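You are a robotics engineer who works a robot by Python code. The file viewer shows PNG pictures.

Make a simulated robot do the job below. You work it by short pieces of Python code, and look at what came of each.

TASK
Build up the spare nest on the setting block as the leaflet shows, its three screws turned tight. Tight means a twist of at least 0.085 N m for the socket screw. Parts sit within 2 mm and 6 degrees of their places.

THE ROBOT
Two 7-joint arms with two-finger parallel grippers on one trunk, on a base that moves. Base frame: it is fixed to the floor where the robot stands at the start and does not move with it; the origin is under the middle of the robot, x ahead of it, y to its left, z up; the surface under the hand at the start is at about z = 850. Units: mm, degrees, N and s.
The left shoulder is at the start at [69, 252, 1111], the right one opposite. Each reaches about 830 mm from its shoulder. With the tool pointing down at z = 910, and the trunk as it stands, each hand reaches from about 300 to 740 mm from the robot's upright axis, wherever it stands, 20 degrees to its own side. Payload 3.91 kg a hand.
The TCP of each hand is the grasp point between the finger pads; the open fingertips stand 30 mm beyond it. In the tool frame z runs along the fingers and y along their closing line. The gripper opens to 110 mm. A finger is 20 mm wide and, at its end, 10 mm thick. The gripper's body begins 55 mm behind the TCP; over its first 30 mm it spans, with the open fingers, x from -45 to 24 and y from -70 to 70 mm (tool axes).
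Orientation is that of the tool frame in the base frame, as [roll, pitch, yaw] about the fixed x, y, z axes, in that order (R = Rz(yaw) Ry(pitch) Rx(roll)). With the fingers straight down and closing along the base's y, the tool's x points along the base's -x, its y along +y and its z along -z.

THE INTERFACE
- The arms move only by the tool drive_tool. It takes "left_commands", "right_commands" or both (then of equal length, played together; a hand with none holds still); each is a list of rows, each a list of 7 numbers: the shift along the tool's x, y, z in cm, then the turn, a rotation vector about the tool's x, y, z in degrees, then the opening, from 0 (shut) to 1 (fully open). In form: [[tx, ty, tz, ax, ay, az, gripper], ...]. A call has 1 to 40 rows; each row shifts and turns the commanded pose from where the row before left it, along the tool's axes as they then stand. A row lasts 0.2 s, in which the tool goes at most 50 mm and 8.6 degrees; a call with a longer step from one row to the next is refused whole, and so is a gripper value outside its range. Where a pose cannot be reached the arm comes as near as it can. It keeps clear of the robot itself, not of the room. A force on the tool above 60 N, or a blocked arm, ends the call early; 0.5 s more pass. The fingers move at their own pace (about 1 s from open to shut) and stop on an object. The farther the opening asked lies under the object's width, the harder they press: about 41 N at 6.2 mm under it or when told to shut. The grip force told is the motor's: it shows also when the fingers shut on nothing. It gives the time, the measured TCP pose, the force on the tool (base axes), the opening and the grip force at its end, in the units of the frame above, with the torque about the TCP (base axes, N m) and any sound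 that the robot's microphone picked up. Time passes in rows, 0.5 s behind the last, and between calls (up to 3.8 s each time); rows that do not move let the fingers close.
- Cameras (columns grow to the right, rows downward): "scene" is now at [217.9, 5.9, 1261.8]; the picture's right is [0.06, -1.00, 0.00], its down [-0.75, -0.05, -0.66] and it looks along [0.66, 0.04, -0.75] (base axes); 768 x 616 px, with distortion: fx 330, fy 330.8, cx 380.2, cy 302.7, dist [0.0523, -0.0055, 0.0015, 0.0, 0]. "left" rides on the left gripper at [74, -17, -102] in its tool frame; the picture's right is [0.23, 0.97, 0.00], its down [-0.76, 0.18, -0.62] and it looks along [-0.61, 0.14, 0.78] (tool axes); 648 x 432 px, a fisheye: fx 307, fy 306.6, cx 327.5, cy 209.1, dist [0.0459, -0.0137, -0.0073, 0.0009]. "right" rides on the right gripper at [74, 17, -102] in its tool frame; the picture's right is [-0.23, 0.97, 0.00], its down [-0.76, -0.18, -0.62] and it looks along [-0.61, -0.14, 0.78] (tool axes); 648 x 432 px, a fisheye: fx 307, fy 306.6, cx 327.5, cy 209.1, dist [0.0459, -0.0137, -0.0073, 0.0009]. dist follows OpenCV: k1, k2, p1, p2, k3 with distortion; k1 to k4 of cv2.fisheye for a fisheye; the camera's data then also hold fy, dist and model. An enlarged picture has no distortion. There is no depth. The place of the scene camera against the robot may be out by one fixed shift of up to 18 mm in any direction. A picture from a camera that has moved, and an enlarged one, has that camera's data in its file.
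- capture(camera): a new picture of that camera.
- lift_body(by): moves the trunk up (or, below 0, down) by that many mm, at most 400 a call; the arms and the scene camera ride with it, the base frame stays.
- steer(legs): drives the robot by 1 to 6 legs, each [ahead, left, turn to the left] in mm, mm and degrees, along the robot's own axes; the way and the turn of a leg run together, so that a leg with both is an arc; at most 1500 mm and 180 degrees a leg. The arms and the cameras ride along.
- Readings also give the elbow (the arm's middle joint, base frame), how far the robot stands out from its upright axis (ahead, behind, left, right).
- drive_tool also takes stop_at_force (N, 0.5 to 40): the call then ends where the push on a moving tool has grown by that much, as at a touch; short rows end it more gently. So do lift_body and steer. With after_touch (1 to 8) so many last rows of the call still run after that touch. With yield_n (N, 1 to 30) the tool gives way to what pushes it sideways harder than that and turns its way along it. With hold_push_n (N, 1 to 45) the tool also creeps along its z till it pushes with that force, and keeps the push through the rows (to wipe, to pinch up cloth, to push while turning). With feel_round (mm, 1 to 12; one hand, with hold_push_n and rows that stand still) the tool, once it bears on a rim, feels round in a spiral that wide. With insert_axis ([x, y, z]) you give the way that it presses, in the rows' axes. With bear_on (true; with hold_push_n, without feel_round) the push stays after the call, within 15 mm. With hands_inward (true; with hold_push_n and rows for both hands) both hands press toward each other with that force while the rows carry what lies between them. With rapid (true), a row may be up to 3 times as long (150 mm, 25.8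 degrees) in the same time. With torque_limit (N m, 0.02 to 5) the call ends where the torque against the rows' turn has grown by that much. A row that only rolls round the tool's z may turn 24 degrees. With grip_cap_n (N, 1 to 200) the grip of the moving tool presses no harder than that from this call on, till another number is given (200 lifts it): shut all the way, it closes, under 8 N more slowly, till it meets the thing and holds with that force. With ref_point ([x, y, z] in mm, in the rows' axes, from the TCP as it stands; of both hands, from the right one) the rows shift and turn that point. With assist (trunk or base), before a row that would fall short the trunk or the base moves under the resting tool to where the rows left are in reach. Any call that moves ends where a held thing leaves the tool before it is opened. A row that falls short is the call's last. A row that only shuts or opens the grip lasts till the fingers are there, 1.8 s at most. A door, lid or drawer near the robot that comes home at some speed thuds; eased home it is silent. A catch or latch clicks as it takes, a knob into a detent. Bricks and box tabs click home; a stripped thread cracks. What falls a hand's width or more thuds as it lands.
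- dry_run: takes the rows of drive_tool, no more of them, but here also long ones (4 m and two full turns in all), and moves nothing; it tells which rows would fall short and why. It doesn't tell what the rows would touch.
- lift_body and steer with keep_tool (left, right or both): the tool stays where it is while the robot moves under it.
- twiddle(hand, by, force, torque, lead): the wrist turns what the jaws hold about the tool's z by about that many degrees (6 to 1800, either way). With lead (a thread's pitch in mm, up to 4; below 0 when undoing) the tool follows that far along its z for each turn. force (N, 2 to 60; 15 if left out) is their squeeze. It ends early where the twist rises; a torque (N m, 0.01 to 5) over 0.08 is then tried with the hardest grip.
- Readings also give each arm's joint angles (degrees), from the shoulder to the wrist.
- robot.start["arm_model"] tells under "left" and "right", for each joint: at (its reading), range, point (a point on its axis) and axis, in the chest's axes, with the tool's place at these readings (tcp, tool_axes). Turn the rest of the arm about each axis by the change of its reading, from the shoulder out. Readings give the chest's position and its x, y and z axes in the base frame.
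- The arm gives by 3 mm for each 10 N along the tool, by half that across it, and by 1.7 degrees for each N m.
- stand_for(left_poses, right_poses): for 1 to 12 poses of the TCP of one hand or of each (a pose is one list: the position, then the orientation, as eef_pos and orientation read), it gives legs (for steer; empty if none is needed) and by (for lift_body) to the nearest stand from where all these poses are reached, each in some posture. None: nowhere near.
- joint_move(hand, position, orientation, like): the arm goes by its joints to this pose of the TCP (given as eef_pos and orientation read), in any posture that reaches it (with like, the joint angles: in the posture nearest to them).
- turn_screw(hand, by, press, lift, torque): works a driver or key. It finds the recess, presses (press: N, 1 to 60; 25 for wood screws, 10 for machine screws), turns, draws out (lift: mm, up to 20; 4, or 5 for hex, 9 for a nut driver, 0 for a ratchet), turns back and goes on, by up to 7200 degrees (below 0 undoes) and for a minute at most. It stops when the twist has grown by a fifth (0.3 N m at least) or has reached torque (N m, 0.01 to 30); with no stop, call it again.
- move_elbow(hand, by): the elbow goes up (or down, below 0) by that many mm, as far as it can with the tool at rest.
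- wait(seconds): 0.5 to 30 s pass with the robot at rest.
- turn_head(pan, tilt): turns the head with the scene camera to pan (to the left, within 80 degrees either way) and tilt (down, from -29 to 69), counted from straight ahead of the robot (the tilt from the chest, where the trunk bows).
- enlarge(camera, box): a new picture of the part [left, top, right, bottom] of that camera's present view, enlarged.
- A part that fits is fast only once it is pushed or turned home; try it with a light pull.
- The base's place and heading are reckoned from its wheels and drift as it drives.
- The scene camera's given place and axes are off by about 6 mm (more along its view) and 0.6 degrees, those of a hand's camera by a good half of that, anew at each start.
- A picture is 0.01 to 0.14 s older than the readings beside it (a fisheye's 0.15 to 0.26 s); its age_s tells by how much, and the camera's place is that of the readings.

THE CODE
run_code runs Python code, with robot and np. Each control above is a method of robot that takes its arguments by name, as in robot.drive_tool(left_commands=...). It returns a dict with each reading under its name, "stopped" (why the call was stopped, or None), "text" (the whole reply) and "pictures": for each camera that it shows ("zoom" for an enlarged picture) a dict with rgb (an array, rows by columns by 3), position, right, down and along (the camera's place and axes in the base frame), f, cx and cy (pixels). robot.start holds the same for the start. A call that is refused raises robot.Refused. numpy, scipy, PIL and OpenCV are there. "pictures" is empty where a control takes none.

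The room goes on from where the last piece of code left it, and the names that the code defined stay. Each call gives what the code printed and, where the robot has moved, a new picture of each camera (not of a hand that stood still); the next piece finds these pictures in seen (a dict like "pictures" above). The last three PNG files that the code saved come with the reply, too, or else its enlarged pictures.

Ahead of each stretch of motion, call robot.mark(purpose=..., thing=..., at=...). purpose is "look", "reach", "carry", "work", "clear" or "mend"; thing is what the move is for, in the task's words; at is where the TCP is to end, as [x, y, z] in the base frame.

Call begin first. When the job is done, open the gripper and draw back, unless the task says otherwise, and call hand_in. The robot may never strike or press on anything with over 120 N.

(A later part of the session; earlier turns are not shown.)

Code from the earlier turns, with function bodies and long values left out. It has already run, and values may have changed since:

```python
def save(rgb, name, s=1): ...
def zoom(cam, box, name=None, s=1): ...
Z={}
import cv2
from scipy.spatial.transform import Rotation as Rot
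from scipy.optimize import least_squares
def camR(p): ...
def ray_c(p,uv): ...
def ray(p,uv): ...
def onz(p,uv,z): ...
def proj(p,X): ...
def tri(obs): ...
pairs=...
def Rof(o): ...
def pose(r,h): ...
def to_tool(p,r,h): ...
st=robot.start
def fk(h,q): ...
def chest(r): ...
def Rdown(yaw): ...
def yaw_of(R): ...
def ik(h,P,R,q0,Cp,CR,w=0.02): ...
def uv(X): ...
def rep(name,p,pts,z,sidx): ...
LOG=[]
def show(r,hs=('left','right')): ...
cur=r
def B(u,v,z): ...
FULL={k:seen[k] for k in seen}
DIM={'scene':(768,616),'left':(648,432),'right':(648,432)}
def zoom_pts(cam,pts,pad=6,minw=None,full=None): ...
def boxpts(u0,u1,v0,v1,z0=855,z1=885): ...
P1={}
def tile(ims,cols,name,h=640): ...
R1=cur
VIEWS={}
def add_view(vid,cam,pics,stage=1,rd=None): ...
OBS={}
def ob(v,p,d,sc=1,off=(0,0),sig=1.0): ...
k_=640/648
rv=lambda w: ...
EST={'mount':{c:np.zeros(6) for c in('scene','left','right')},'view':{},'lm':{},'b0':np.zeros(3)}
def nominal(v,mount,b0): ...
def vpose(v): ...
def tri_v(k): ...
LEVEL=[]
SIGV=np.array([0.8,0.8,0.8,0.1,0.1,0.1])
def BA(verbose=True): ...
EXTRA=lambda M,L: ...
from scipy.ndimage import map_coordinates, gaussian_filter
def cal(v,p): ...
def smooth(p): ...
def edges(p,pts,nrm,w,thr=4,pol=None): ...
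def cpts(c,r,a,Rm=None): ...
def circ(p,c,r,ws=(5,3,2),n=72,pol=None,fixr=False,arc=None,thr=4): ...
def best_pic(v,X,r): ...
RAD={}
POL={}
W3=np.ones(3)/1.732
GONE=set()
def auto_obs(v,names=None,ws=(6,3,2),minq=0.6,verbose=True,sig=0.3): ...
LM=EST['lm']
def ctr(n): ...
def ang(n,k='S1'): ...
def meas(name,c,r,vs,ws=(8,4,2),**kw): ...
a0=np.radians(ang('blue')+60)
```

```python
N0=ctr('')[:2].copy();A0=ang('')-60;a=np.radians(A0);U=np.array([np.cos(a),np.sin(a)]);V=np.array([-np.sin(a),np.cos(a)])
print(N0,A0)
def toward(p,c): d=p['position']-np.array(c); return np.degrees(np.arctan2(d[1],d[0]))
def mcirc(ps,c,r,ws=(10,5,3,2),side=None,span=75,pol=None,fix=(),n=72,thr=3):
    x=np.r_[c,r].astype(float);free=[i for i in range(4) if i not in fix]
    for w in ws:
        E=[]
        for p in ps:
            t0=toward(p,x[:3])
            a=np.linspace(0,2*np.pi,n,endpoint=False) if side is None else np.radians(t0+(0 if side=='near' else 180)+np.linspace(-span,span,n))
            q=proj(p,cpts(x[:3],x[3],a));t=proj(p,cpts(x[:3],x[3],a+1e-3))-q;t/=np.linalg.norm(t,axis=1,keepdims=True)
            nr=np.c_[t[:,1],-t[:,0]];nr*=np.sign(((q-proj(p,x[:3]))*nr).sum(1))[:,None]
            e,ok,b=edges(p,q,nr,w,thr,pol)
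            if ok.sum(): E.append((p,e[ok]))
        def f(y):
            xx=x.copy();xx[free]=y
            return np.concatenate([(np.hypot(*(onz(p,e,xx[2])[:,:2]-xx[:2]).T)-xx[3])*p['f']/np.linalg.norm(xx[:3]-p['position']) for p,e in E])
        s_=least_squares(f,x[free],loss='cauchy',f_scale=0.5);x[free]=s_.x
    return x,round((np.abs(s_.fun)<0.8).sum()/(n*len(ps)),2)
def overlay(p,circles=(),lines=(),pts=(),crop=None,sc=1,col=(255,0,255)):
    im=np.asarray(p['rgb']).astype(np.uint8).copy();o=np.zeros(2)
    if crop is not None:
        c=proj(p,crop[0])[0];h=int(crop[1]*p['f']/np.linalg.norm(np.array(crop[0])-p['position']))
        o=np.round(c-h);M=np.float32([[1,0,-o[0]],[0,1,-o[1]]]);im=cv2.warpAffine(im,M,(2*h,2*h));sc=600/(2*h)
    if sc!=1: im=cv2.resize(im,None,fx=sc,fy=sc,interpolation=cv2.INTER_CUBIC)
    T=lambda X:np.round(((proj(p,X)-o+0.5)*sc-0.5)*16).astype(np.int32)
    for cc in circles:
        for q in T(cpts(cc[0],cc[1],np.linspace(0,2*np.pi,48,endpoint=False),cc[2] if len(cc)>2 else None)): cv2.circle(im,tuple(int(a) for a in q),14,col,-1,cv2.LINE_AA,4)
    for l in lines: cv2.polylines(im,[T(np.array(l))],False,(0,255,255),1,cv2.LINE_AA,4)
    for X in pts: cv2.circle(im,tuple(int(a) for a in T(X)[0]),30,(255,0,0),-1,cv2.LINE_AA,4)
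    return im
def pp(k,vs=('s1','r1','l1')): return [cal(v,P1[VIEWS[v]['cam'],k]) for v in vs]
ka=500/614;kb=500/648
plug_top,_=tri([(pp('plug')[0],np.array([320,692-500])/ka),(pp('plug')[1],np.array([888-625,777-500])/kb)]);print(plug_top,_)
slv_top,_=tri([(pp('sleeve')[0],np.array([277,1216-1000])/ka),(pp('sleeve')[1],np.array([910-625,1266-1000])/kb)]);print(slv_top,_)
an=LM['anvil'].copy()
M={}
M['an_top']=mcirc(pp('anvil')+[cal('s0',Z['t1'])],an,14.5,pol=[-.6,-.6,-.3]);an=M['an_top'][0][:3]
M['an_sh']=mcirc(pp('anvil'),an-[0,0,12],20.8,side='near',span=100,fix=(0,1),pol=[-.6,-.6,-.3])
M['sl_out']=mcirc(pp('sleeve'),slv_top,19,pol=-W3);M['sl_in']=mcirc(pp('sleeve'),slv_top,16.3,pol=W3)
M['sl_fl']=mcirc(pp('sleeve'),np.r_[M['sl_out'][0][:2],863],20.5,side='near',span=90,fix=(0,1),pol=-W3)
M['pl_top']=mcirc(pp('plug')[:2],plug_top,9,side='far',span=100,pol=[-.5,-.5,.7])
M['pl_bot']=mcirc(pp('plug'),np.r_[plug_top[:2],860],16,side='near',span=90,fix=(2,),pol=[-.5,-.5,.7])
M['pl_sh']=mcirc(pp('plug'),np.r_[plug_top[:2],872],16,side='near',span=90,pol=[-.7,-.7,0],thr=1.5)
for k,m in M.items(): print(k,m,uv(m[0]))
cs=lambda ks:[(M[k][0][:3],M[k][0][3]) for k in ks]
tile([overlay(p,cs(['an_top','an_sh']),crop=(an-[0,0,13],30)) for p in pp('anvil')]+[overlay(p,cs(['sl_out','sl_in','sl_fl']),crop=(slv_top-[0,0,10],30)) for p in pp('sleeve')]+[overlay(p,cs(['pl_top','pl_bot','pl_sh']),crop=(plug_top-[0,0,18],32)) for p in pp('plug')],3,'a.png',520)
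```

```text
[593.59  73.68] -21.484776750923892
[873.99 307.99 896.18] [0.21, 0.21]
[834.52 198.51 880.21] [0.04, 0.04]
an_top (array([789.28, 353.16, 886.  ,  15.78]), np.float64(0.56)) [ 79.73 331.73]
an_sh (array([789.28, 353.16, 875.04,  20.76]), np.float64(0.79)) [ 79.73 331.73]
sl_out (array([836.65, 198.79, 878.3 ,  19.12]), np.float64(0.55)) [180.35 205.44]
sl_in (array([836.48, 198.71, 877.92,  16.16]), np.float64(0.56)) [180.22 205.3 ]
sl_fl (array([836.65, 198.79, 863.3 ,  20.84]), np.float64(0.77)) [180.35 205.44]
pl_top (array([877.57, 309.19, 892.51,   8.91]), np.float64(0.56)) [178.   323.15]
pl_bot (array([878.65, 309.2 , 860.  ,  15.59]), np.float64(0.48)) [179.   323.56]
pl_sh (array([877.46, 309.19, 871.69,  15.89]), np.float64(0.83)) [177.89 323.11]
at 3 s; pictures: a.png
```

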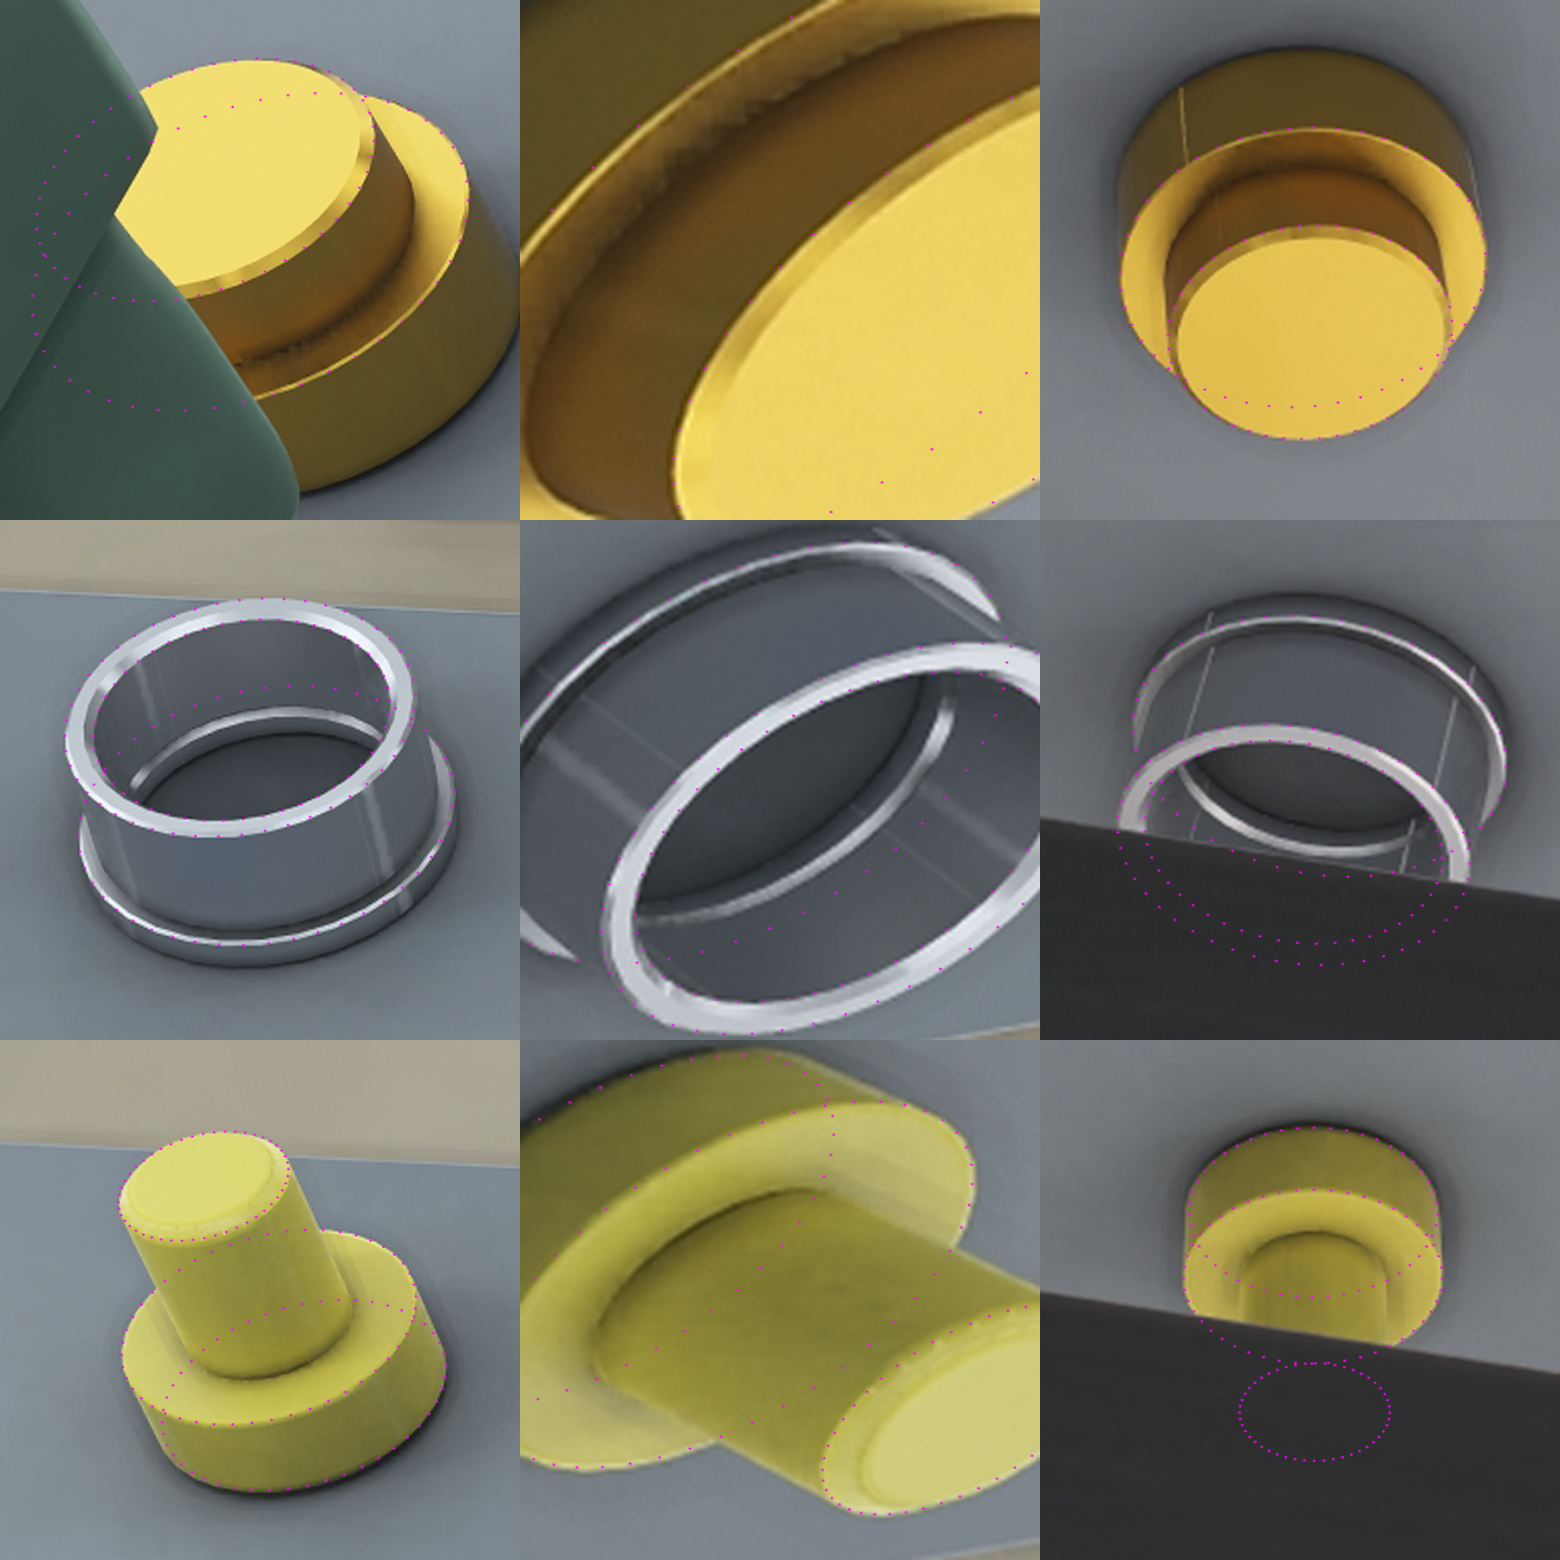

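```python
ZT=860.05
SP={'spr1':B(114.5,-170.5,872),'spr2':B(114.5,-220.5,872),'spr3':B(114.5,-270.5,872)}
for k in('dow1','dow2','pin1','pin2','pin3','scr1','scr2','scr3','peg1','rg1','w1','w2','w3'): print(k,LM[k],uv(LM[k]))
for k,c in list(SP.items())+[(k,LM[k]) for k in('dow1','dow2','pin1','pin2','pin3','scr1','scr2','scr3','w1','w2','w3')]:
    h=11;pts=np.array([[c[0]+dx,c[1]+dy,z] for dx,dy in((h,0),(-h,0),(0,h),(0,-h)) for z in(860,c[2])])
    for cam,v in(('scene','s1'),('right','r1')):
        p=zoom_pts(cam,pts,pad=3,minw=40,full=cal(v,FULL[cam]));P1[cam,k]=p
def rawcrop(p,c,h): return overlay(p,crop=(c,h))
mid=lambda c:np.array([c[0],c[1],(c[2]+860)/2])
tile([rawcrop(p,mid(c),h) for vs in(('s1',),('r1',)) for k,c,h in(('dow2',LM['dow2'],20),('pin3',LM['pin3'],20),('scr1',LM['scr1'],26),('spr1',SP['spr1'],14)) for p in pp(k,vs)],4,'a.png',480)
```

```text
dow1 [ 581.78 -271.6   884.93] [ 115.48 -325.61]
dow2 [ 530.32 -250.67  885.27] [  59.93 -324.99]
pin1 [574.51 -96.24 881.96] [  44.48 -165.11]
pin2 [ 572.07 -203.82  881.88] [  81.61 -266.1 ]
pin3 [ 496.02 -224.74  882.16] [  18.51 -313.42]
scr1 [480.23 -64.75 902.53] [ -54.78 -170.33]
scr2 [ 461.73 -111.18  902.98] [ -54.99 -220.31]
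scr3 [ 443.63 -157.81  902.74] [ -54.76 -270.33]
peg1 [535.63 -85.9  872.17] [   4.52 -169.72]
rg1 [ 587.13 -106.62  864.48] [  60.03 -170.14]
w1 [ 497.31 -102.96  861.65] [ -24.9  -199.63]
w2 [ 477.68 -162.29  861.65] [ -21.43 -262.03]
w3 [ 531.9  -178.28  861.66] [  34.88 -257.04]
at 3 s; pictures: a.png
```

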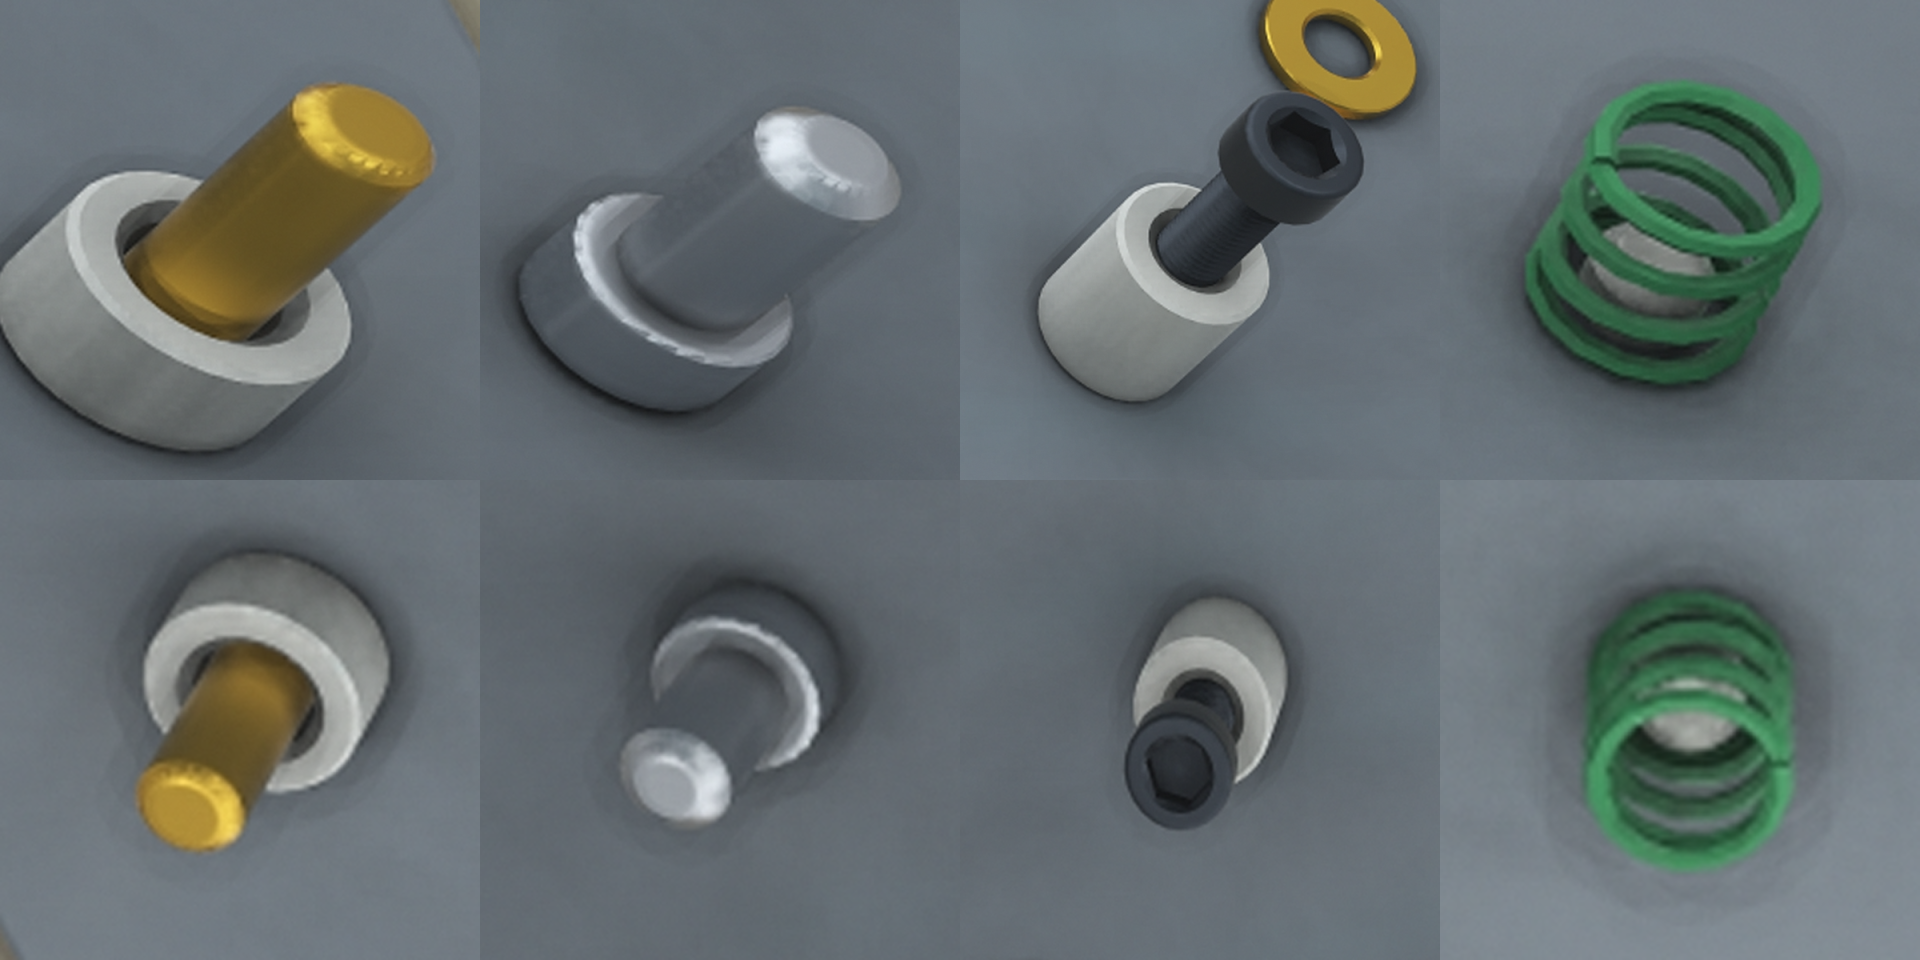

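```python
def two(k): return pp(k,('s1','r1'))+[cal('s0',Z['t2']),cal('r0',Z['rt'])]
for k in('dow1','dow2'):
    M[k+'_h']=mcirc(two(k),np.r_[LM[k][:2],868.3],8.3,side='near',span=130,pol=-W3,ws=(6,4,2))
    M[k]=mcirc(two(k),LM[k]-[0,0,1],4,side='far',span=90,pol=[-.6,-.3,.7],ws=(4,3,2))
for k in('pin1','pin2','pin3'):
    M[k]=mcirc(two(k),LM[k]-[0,0,1.4],4,pol=-W3,ws=(4,3,2))
    M[k+'_h']=mcirc(two(k),np.r_[M[k][0][:2],865.5],6.1,side='near',span=100,pol=-W3,ws=(5,3,2))
for k in('scr1','scr2','scr3'):
    M[k+'_h']=mcirc(two(k),np.r_[LM[k][:2],878],7,side='near',span=120,pol=-W3,ws=(6,4,2))
    M[k]=mcirc(two(k),LM[k]-[0,0,.3],5,side='far',span=90,pol=W3,ws=(4,3,2))
for k in SP:
    M[k]=mcirc(two(k),SP[k]+[0.5,0.3,0.5],6,side='far',span=90,pol=[.7,0,.7],ws=(8,4,2))
    M[k+'_b']=mcirc(two(k),np.r_[M[k][0][:2],860.5],6,side='near',span=80,pol=[.7,-.2,.7],ws=(5,3,2))
for k,m in M.items():
    if k[:3] in('dow','pin','scr','spr'): print(k,m[0],m[1],uv(m[0]))
tile([overlay(p,cs(ks),crop=(mid(c),h)) for vs in(('s1',),('r1',)) for k,c,h,ks in(('dow2',LM['dow2'],20,['dow2','dow2_h']),('pin3',LM['pin3'],20,['pin3','pin3_h']),('scr1',LM['scr1'],26,['scr1','scr1_h']),('spr1',SP['spr1'],14,['spr1','spr1_b'])) for p in pp(k,vs)],4,'a.png',480)
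# pocket depth, disc thickness
pl=pp('ring')[2]
for z in (866,864,862):
    pass
cr=ctr('ring');pk=[cr+31*np.array([np.cos(np.radians(ang('ring')+o)),np.sin(np.radians(ang('ring')+o)),0]) for o in(60,180,300)]
for c in pk:
    for z0 in (861,864,867): print('pocket',mcirc([pl],np.r_[c[:2],z0],6.5,side='far',span=45,fix=(0,1,3),pol=W3,ws=(8,4,2)))
print('red bottom',mcirc(pp('red')[:1],ctr('red')-[0,0,2.5],38,side='near',span=60,fix=(0,1,3),pol=[-.8,.4,.4],ws=(5,3,2)))
print('blue bottom',mcirc(pp('blue'),ctr('blue')-[0,0,6.5],41.05,side='near',span=60,fix=(0,1,3),pol=[.5,.5,-.5],ws=(6,3,2),thr=1.5))
print('blue top',mcirc(pp('blue'),ctr('blue'),41.05,pol=[0,-.5,-.8],ws=(6,3,2)))
```

```text
dow1_h [ 581.51 -271.25  868.41    8.2 ] 0.97 [ 115.09 -325.39]
dow1 [ 581.46 -271.17  885.48    3.5 ] 0.69 [ 115.01 -325.34]
dow2_h [ 530.26 -251.1   868.39    8.19] 0.95 [  60.03 -325.41]
dow2 [ 530.17 -250.95  885.38    3.65] 0.86 [  59.89 -325.3 ]
pin1 [574.32 -96.44 881.02   3.91] 0.6 [  44.38 -165.36]
pin1_h [574.21 -96.3  866.46   6.11] 0.86 [  44.22 -165.27]
pin2 [ 571.99 -203.78  881.22    3.72] 0.58 [  81.52 -266.09]
pin2_h [ 571.98 -203.99  866.42    6.11] 0.82 [  81.59 -266.3 ]
pin3 [ 495.67 -224.73  881.13    3.68] 0.62 [  18.18 -313.54]
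pin3_h [ 495.73 -224.85  866.49    6.15] 0.87 [  18.28 -313.63]
scr1_h [479.92 -64.54 879.38   6.59] 0.84 [ -55.15 -170.25]
scr1 [479.94 -64.61 903.31   4.87] 0.88 [ -55.1  -170.31]
scr2_h [ 461.56 -111.11  879.41    6.59] 0.8 [ -55.17 -220.3 ]
scr2 [ 461.58 -111.21  903.43    4.84] 0.9 [ -55.12 -220.39]
scr3_h [ 443.28 -157.73  879.34    6.59] 0.87 [ -55.11 -270.39]
scr3 [ 443.28 -157.83  903.41    4.81] 0.95 [ -55.07 -270.47]
spr1 [ 638.38 -127.17  871.59    5.52] 0.73 [ 115.24 -170.49]
spr1_b [ 638.15 -126.64  860.08    5.84] 0.64 [ 114.83 -170.08]
spr2 [ 619.97 -173.75  871.66    5.47] 0.69 [ 115.17 -220.58]
spr2_b [ 619.84 -173.12  860.33    5.91] 0.67 [ 114.82 -220.03]
spr3 [ 601.65 -220.36  871.63    5.48] 0.74 [ 115.2  -270.66]
spr3_b [ 601.65 -219.78  860.27    5.95] 0.63 [ 114.98 -270.11]
pocket (array([677.37, 286.88, 860.16,   6.5 ]), np.float64(0.83))
pocket (array([677.37, 286.88, 863.03,   6.5 ]), np.float64(0.46))
pocket (array([677.37, 286.88, 863.35,   6.5 ]), np.float64(0.46))
pocket (array([623.69, 288.27, 860.17,   6.5 ]), np.float64(0.83))
pocket (array([623.69, 288.27, 860.17,   6.5 ]), np.float64(0.85))
pocket (array([623.69, 288.27, 866.48,   6.5 ]), np.float64(0.08))
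pocket (array([649.32, 241.09, 860.17,   6.5 ]), np.float64(0.79))
pocket (array([649.32, 241.09, 862.49,   6.5 ]), np.float64(0.33))
pocket (array([649.32, 241.09, 862.93,   6.5 ]), np.float64(0.31))
red bottom (array([693.97, 383.91, 871.31,  38.  ]), np.float64(1.0))
blue bottom (array([747.93, 233.52, 871.78,  41.05]), np.float64(0.81))
blue top (array([748.07, 233.58, 878.61,  41.05]), np.float64(0.72))
at 3 s; pictures: a.png
```

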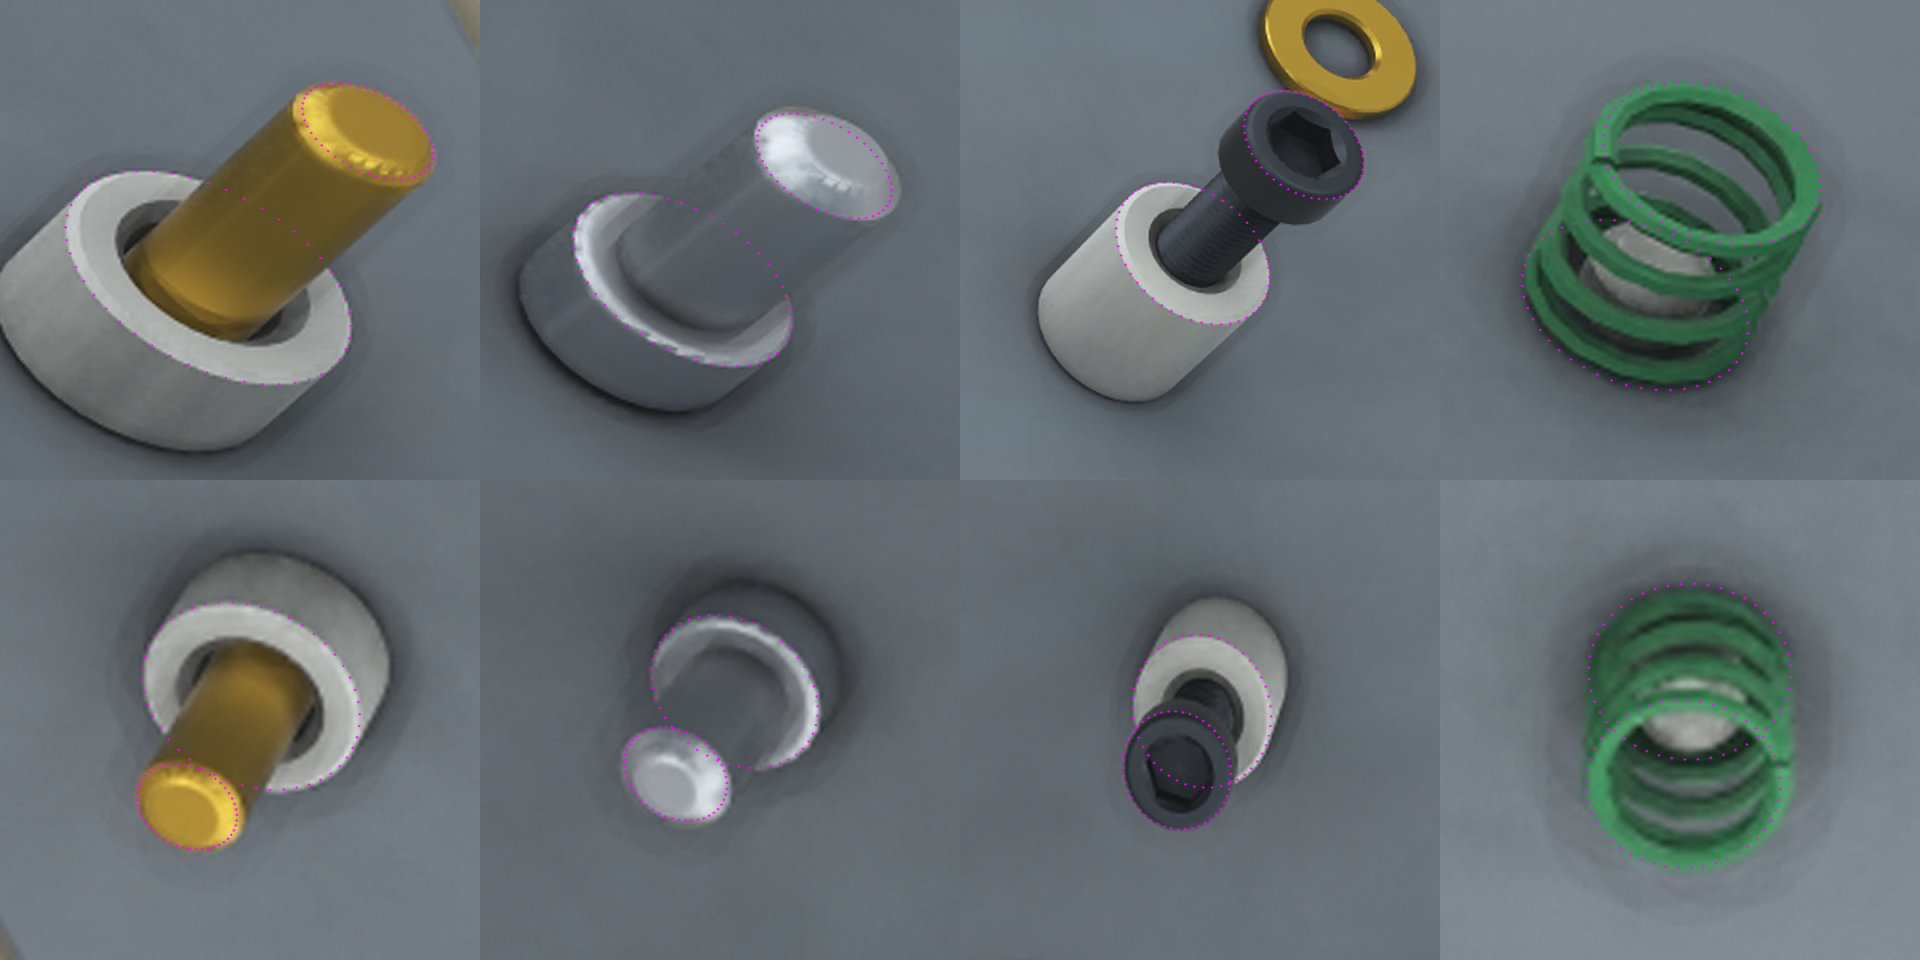

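```python
# nominal camera frames in the tool frame, from the readings
def cam_in_tool(p,r,h):
    P,R=pose(r,h);return R.T@(np.array(p['position'])-P),R.T@camR(p)
for h in('left','right'):
    for r_,p in((st,st['pictures'][h]),(R1,FULL[h])):
        t,Rm=cam_in_tool(p,r_,h);print(h,t,np.round(Rm.T.ravel(),4))
def nomcam(h):
    sg=1 if h=='left' else -1
    al=np.array([-0.6075,sg*0.141,0.7817]);rt=np.array([sg*0.2264,0.974,0.]);al/=np.linalg.norm(al);rt-=al*(rt@al);rt/=np.linalg.norm(rt)
    return np.array([74.3,-sg*16.7,-101.6]),np.array([rt,np.cross(al,rt),al]).T
def toolcam(h,p,t=None):
    t0,R0=nomcam(h);m=EST['mount'][h];R=R0@rv(np.radians(m[3:]))
    q=dict(p);q['position']=t0+R0@m[:3] if t is None else np.array(t);q['right'],q['down'],q['along']=R.T;return q
def line_edges(q,A,B_,ws,n=30,pol=None,thr=3):
    X=np.linspace(A,B_,n);u_=proj(q,X);t=u_[-1]-u_[0];t/=np.linalg.norm(t);nr=np.tile([t[1],-t[0]],(n,1))
    e,ok,b=edges(q,u_,nr,ws,thr,pol);return e[ok]
def line_res(q,A,B_,e):
    a,b=proj(q,[A,B_]);t=(b-a)/np.linalg.norm(b-a);return (e-a)@[t[1],-t[0]]
def flines(sg,g,e=0.,wx=10.,tip=30.):
    y=sg*(g/2+e)
    return [([-8,y,tip],[8,y,tip]),([-wx,y,tip-2],[-wx,y,tip-22]),([wx,y+sg*0.8,tip],[wx,y+sg*2.6,tip])]
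ims=[]
for h,ks in(('right',('rf1','rf2')),('left',('lf1','lf2'))):
    t=toolcam(h,Z[ks[0]])['position'];print(h,'start',t)
    for k in ks: smooth(Z[k])
    for w in(22,12,6,3):
        E=[]
        for k,sg in zip(ks,(-1,1)):
            q=toolcam(h,Z[k],t)
            for A,B_ in flines(sg,110,1.0): E.append((k,A,B_,line_edges(q,A,B_,w,thr=2)))
        f=lambda x:np.concatenate([line_res(toolcam(h,Z[k],x),A,B_,e) for k,A,B_,e in E])
        s_=least_squares(f,t,loss='soft_l1',f_scale=1);t=s_.x
    print(h,t,[np.round(np.median(line_res(toolcam(h,Z[k],t),A,B_,e)),1) for k,A,B_,e in E])
    for k,sg in zip(ks,(-1,1)): ims.append(overlay(toolcam(h,Z[k],t),lines=flines(sg,110,1.0),crop=([0,sg*56,22],17)))
tile(ims,2,'a.png',600)
```

```text
left [  74.03  -16.9  -100.33] [ 0.23  0.97  0.   -0.76  0.18 -0.62 -0.6   0.14  0.78]
left [  73.37  -15.7  -102.62] [ 0.23  0.97  0.   -0.76  0.18 -0.62 -0.61  0.14  0.78]
right [  74.62   15.9  -101.33] [-0.23  0.97 -0.   -0.76 -0.18 -0.62 -0.61 -0.14  0.78]
right [  73.16   16.08 -101.43] [-0.23  0.97  0.   -0.76 -0.18 -0.62 -0.61 -0.14  0.78]
right start [ 74.19  17.04 -99.65]
numpy/_core/fromnumeric.py:3860: RuntimeWarning: Mean of empty slice.
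  return _methods._mean(a, axis=axis, dtype=dtype,
numpy/_core/_methods.py:144: RuntimeWarning: invalid value encountered in scalar divide
  ret = ret.dtype.type(ret / rcount)
right [ 76.17  16.11 -99.87] [np.float64(-0.1), np.float64(-0.4), np.float64(0.1), np.float64(0.2), np.float64(0.2), np.float64(nan)]
left start [  74.9   -16.71 -103.08]
left [  75.67  -17.64 -103.86] [np.float64(0.0), np.float64(-0.1), np.float64(-0.0), np.float64(nan), np.float64(nan), np.float64(nan)]
at 3 s; pictures: a.png
```

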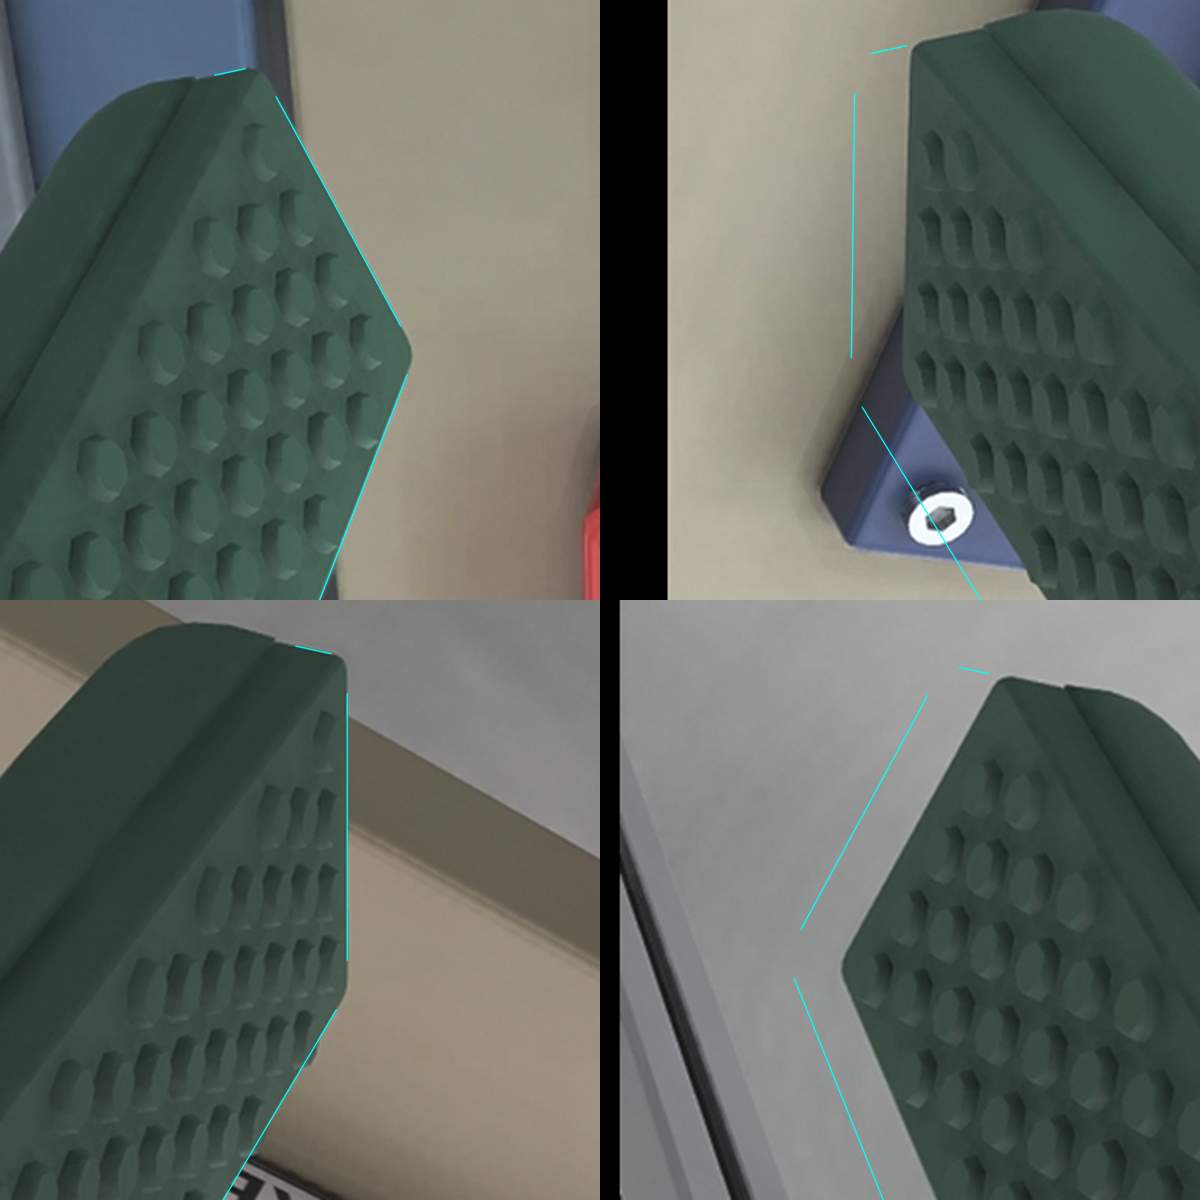

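```python
CMD={h:(pose(cur,h)[0],Rdown(-21.1)) for h in('left','right')}
GRIP={'left':1.0,'right':1.0}
def Rb(yaw): return Rdown(A0+yaw)
def dense(pts,blend):
    pts=[np.array(p,float) for p in pts];out=[pts[0]]
    for i in range(1,len(pts)-1):
        a,b,c=pts[i-1:i+2];l1=np.linalg.norm(b-a);l2=np.linalg.norm(c-b)
        if l1<1e-6 or l2<1e-6: continue
        d1=min(blend,l1*(0.5 if i>1 else 0.6));d2=min(blend,l2*(0.5 if i<len(pts)-2 else 0.6))
        p0=b+(a-b)*d1/l1;p2=b+(c-b)*d2/l2
        for t in np.linspace(0,1,15): out.append((1-t)**2*p0+2*t*(1-t)*b+t*t*p2)
    out.append(pts[-1]);return np.array(out)
def plan(h,pts,R=None,g=None,v=190,acc=450,blend=35,rwin=(0,1),gwin=(0,1),hold=0,n=None,start=None):
    P0,R0=start or CMD[h];R=R0 if R is None else R;g0=GRIP[h];g=g0 if g is None else g
    D=dense([P0]+list(pts),blend);s_=np.r_[0,np.cumsum(np.linalg.norm(np.diff(D,axis=0),axis=1))];L=s_[-1]
    w=Rot.from_matrix(R0.T@R).as_rotvec();an=np.degrees(np.linalg.norm(w))
    vv=min(v,np.sqrt(max(L,1e-6)*acc));T=max(L/vv+vv/acc,1e-3);ta=vv/acc/T
    N=n or max(int(np.ceil(T/0.2)),1)
    while True:
        t=np.arange(1,N+1)/N;ta=min(max(ta,1e-3),0.5)
        fr=np.where(t<ta,t*t/(2*ta),np.where(t>1-ta,1-ta-(1-t)**2/(2*ta),t-ta/2))/(1-ta)
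        rf=np.clip((t-rwin[0])/(rwin[1]-rwin[0]),0,1);rf=0.5*rf+0.5*(rf*rf*(3-2*rf))
        if np.diff(np.r_[0,rf]).max()*an<=8.3: break
        N+=1
    gf=np.clip((t-gwin[0])/(gwin[1]-gwin[0]),0,1)
    seq=[(np.array([np.interp(f*L,s_,D[:,i]) for i in range(3)]) if L>1e-9 else P0,R0@rv(w*r_),g0+(g-g0)*q) for f,r_,q in zip(fr,rf,gf)]
    return seq+[seq[-1]]*hold
def torows(h,seq):
    P,R=CMD[h];rows=[]
    for P2,R2,g in seq:
        rows.append([float(x) for x in np.r_[R.T@(P2-P)/10,np.degrees(Rot.from_matrix(R.T@R2).as_rotvec()),np.clip(g,0,1)]]);P,R=P2,R2
    return rows
def tool_from_cam(h,p):
    t0,R0=nomcam(h);R=camR(p)@R0.T;return np.array(p['position'])-R@t0,R
def note(r):
    global cur
    cur=r
    for c,p in r.get('pictures',{}).items():
        if c in FULL: FULL[c]=p
    LOG.append(({k:v for k,v in r.items() if k!='pictures'},{c:{k:v for k,v in p.items() if k!='rgb'} for c,p in r.get('pictures',{}).items()},{h:(CMD[h][0].copy(),CMD[h][1].copy()) for h in CMD}))
def run(h,seq,quiet=False,**kw):
    r=robot.drive_tool(**{h+'_commands':torows(h,seq)},**kw)
    if not r['stopped']: CMD[h]=(seq[-1][0].copy(),seq[-1][1].copy())
    GRIP[h]=seq[-1][2];note(r)
    if not quiet or r['stopped']: rep_(r,h)
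    return r
def rvd(Ra,Rb_): return np.degrees(Rot.from_matrix(Ra@Rb_.T).as_rotvec())
def rep_(r,h):
    show(r,[h]);P,R=pose(r,h)
    if r['stopped']: print(r['text'])
    for k in r:
        if 'sound' in k or 'mean' in k: print('  ',k,r[k])
    print('   read-cmd',P-CMD[h][0],rvd(R,CMD[h][1]),end='')
    if h in r.get('pictures',{}):
        Pc,Rc=tool_from_cam(h,r['pictures'][h]);print('  cam-cmd',Pc-CMD[h][0],rvd(Rc,CMD[h][1]),end='')
    print()
def mark(p,thing,at): robot.mark(purpose=p,thing=thing,at=[round(float(x),1) for x in at])
UP=np.array([0,0,1.])
for h in CMD: CMD[h]=(tool_from_cam(h,FULL[h])[0],CMD[h][1]);print(h,CMD[h][0],rvd(tool_from_cam(h,FULL[h])[1],CMD[h][1]))
DW2=np.r_[M['dow2_h'][0][:2],885.5];DW1=np.r_[M['dow1_h'][0][:2],885.5]
seq=plan('right',[DW2+UP*120,DW2+UP*52],Rb(0),30/110,blend=60)
print(robot.dry_run(right_commands=torows('right',seq))['text'])
mark('reach','dowel pin',DW2+UP*21)
r=run('right',seq);print(r['text'],r['pictures'].keys())
```

```text
left [ 610.31  337.31 1074.09] [-0.11  0.18 -0.02]
right [ 503.63  -29.31 1169.96] [-0.08  0.09 -0.03]
every row is in reach
t 5.8 stopped None
  right [527.9, -250.1, 938.1] [179.9, -0.2, 158.6] F [0.2, -0.3, -0.1] T [0.0, 0.0, 0.01] gap 30.1 gf 0.0 q [125.4, 61.3, -95.4, 101.5, -86.7, 89.7, -139.6]
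   read-cmd [-2.36  1.    0.6 ] [0.17 0.15 0.08]
t: 5.8
left_eef_pos: [608.8, 336.7, 1075.7]
left_orientation: [-179.9, -0.1, 158.9]
left_contact_force: [0.6, 0.1, 0.5]
left_ft_torque: [-0.03, -0.02, 0.02]
left_finger_gap: 110.0
left_finger_force: 0.1
left_joint angles: [120.7, 50.5, -60.2, 127.0, 110.9, -113.6, 81.1]
left_elbow: [638.8, 611.2, 1132.4]
right_eef_pos: [527.9, -250.1, 938.1]
right_orientation: [179.9, -0.2, 158.6]
right_contact_force: [0.2, -0.3, -0.1]
right_ft_torque: [0.0, 0.0, 0.01]
right_finger_gap: 30.1
right_finger_force: 0.0
right_joint angles: [125.4, 61.3, -95.4, 101.5, -86.7, 89.7, -139.6]
right_elbow: [228.9, -322.9, 1128.6]
right joints allow a turn about the tool's z of: [310.0, -30.0]
trunk travel left (down, up): [-375.0, 139.0]
robot x, y, heading: [180.9, 259.9, -21.1]
stands out: [561.0, 300.0, 567.0, 599.0]
chest position: [230.5, 242.3, 1119.2]
chest axes: [[0.8162, -0.3146, -0.4846], [0.3596, 0.9331, 0.0], [0.4521, -0.1742, 0.8748]]
head pan, tilt: [3.6, 48.6] dict_keys([])
at 6 s; pictures: scene, right
```

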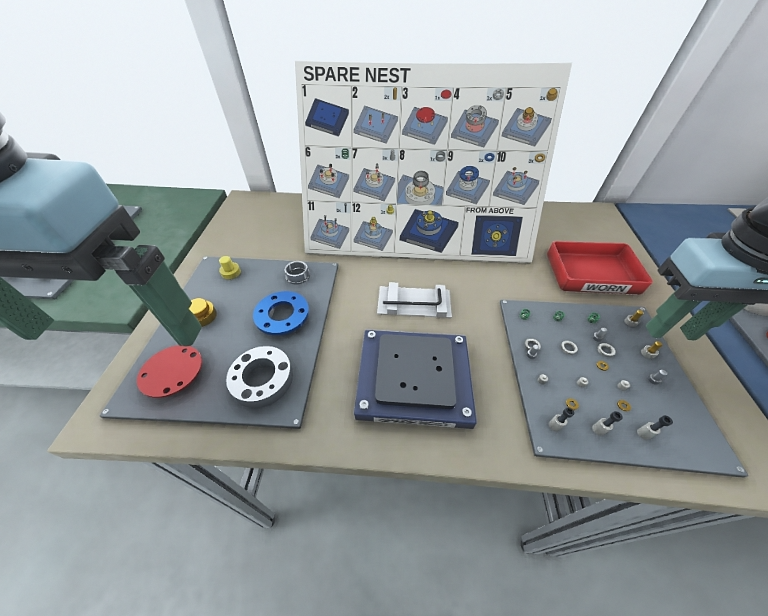

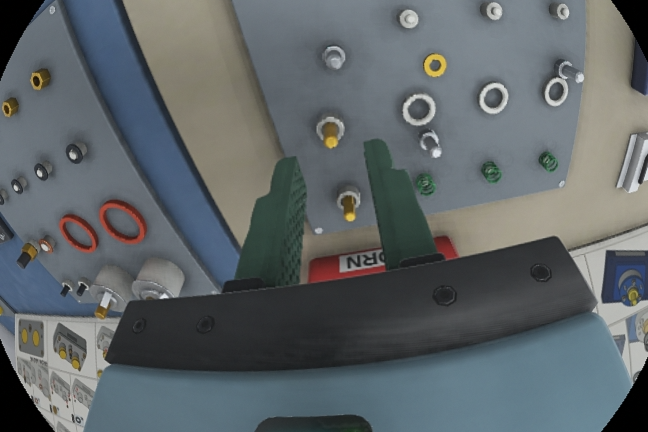

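```python
for k in('dow1_h','dow2_h','scr1_h','scr2_h','scr3_h'):
    LM[k]=M[k][0][:3].copy();RAD[k]=M[k][0][3];POL[k]=-W3
for k in('S1','S2','S3'): RAD[k]=3.13
for k in('c_fl','c_fr','c_nl','c_nr','l_fl','l_fr','l_nl','l_nr'): RAD[k]=2.98
for k in('rg1','rg2','rg3'): RAD[k]=10.42
for k in('dow1','dow2','pin1','pin2','pin3','scr1','scr2','scr3','anvil'):
    for v in list(VIEWS): OBS.pop((v,k),None)
for v in VIEWS: auto_obs(v,['dow1_h','dow2_h','scr1_h','scr2_h','scr3_h'],ws=(3,2),minq=0.55)
LEVEL+= [['dow1_h','dow2_h'],['scr1_h','scr2_h','scr3_h']]
def localize(v,sig=(1.5,1.5,1.5,.15,.15,.15)):
    o=[(LM[k],d,s_,k) for (vv,k),(d,s_) in OBS.items() if vv==v and k in LM]
    if not o: return []
    L=np.array([a[0] for a in o]);D=np.array([a[1] for a in o]);S=np.array([a[2] for a in o])
    P0,R0=nominal(v,EST['mount'][VIEWS[v]['cam']],EST['b0'])
    def e_(d):
        c=(L-P0-d[:3])@(rv(np.radians(d[3:]))@R0);return (c[:,:2]/c[:,2:]-D[:,:2]/D[:,2:])
    def f(d):
        e=e_(d)/np.hypot(S,0.04/np.linalg.norm(L-P0,axis=1))[:,None];e=e/np.sqrt(np.sqrt(1+(e**2).sum(1,keepdims=True)/4));return np.r_[e.ravel(),d/np.array(sig)]
    s_=least_squares(f,EST['view'].get(v,np.zeros(6)));EST['view'][v]=s_.x
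    return [(a[3],round(float(n),2)) for a,n in zip(o,np.hypot(*e_(s_.x).T)*np.linalg.norm(L-P0,axis=1))]
NV=[1]
def visible(v,X,m=8):
    p=cal(v,VIEWS[v]['full']);c=(np.array(X)-p['position'])@camR(p)
    if c[2]<0.5*np.linalg.norm(c): return False
    u_=proj(p,X)[0];W_,H_=DIM[VIEWS[v]['cam']]
    if not(m<u_[0]<W_-m and m<u_[1]<H_-m): return False
    cam=VIEWS[v]['cam']
    if cam=='right' and u_[0]>120 and u_[1]>305-(u_[0]-130)*0.15: return False
    if cam=='left' and u_[0]<540 and u_[1]>232+(u_[0]-110)*0.13: return False
    return True
def addzoom(v,pts,pad=6,minw=None):
    cam=VIEWS[v]['cam'];p=zoom_pts(cam,np.atleast_2d(pts),pad=pad,minw=minw,full=cal(v,VIEWS[v]['full']));smooth(p);VIEWS[v]['pics'].append(p);return p
def look(cam,names=None,nmax=12,verbose=True):
    NV[0]+=1;v=cam[0]+str(NV[0])
    r=robot.capture(camera=cam);p=r['pictures'][cam];FULL[cam]=p;add_view(v,cam,[p],1,cur);VIEWS[v]['full']=p
    VIEWS[v]['cmd']=(CMD[cam][0].copy(),CMD[cam][1].copy()) if cam in CMD else None
    if cam=='scene': EST['view'][v]=EST['view']['s1'].copy()
    P=vpose(v)[0]
    ks=[k for k in (names or RAD) if k not in GONE and k in LM and visible(v,LM[k])]
    ks=sorted(ks,key=lambda k:np.linalg.norm(LM[k]-P))[:nmax]
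    auto_obs(v,ks,ws=(4,3,2),minq=0.5,verbose=False);localize(v)
    for k in ks:
        q=best_pic(v,LM[k],RAD[k]+1.5)
        if q is None or q['f']<600: addzoom(v,cpts(LM[k],RAD[k],np.arange(8)*np.pi/4),pad=8,minw=100)
    for k in ks: OBS.pop((v,k),None)
    auto_obs(v,ks,ws=(8,4,2),verbose=False);localize(v)
    for k in ks: OBS.pop((v,k),None)
    auto_obs(v,ks,ws=(3,2),verbose=False);res=localize(v)
    if verbose:
        print(v,'corr',EST['view'].get(v),res)
        if cam in CMD:
            Pc,Rc=tool_from_cam(cam,p);print('   cam-cmd',Pc-CMD[cam][0],rvd(Rc,CMD[cam][1]))
    return v
v=look('right')
pf=addzoom(v,[CMD['right'][0]+CMD['right'][1]@np.array(x) for x in([10,-19,30],[10,19,30],[-10,-19,8],[-10,19,8])],pad=4)
pd=addzoom(v,[DW2,DW2-UP*25],pad=8)
tile([pf['rgb'],overlay(cal(v,pd),[(LM['dow2_h'],8.2),(DW2-UP*1.3,4),(DW2,2.7)])],2,'a.png',900)
```

```text
s0 dow1_h 8.24/0.81 dow2_h 8.22/0.82 scr1_h 6.65/0.76 scr2_h 6.61/0.81 scr3_h 6.64/0.83
r0 dow1_h 8.33/0.86 dow2_h 8.23/0.83 scr1_h 6.65/0.81 scr2_h 6.68/0.74 scr3_h 6.65/0.74
l0 
s1 dow1_h 8.22/0.83 dow2_h 8.22/0.81 scr1_h 6.62/0.83 scr2_h 6.61/0.82 scr3_h 6.63/0.85
r1 dow1_h 8.24/0.82 dow2_h 8.23/0.82 scr1_h 6.64/0.69 scr2_h 6.62/0.71 scr3_h 6.62/0.75
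l1 dow2_h 8.40/0.88 scr1_h 6.74/0.86 scr2_h 6.74/0.86
r2 corr [ 1.35 -1.77  1.18 -0.02  0.   -0.15] [('dow2_h', 0.07), ('w3', 0.15), ('rg3', 0.07), ('rg2', 0.04), ('dow1_h', 0.07), ('rg1', 0.09), ('c_fr', 0.07), ('c_fl', 0.08)]
   cam-cmd [-1.22  0.39 -0.48] [0.24 0.27 0.01]
at 6 s; pictures: a.png
```

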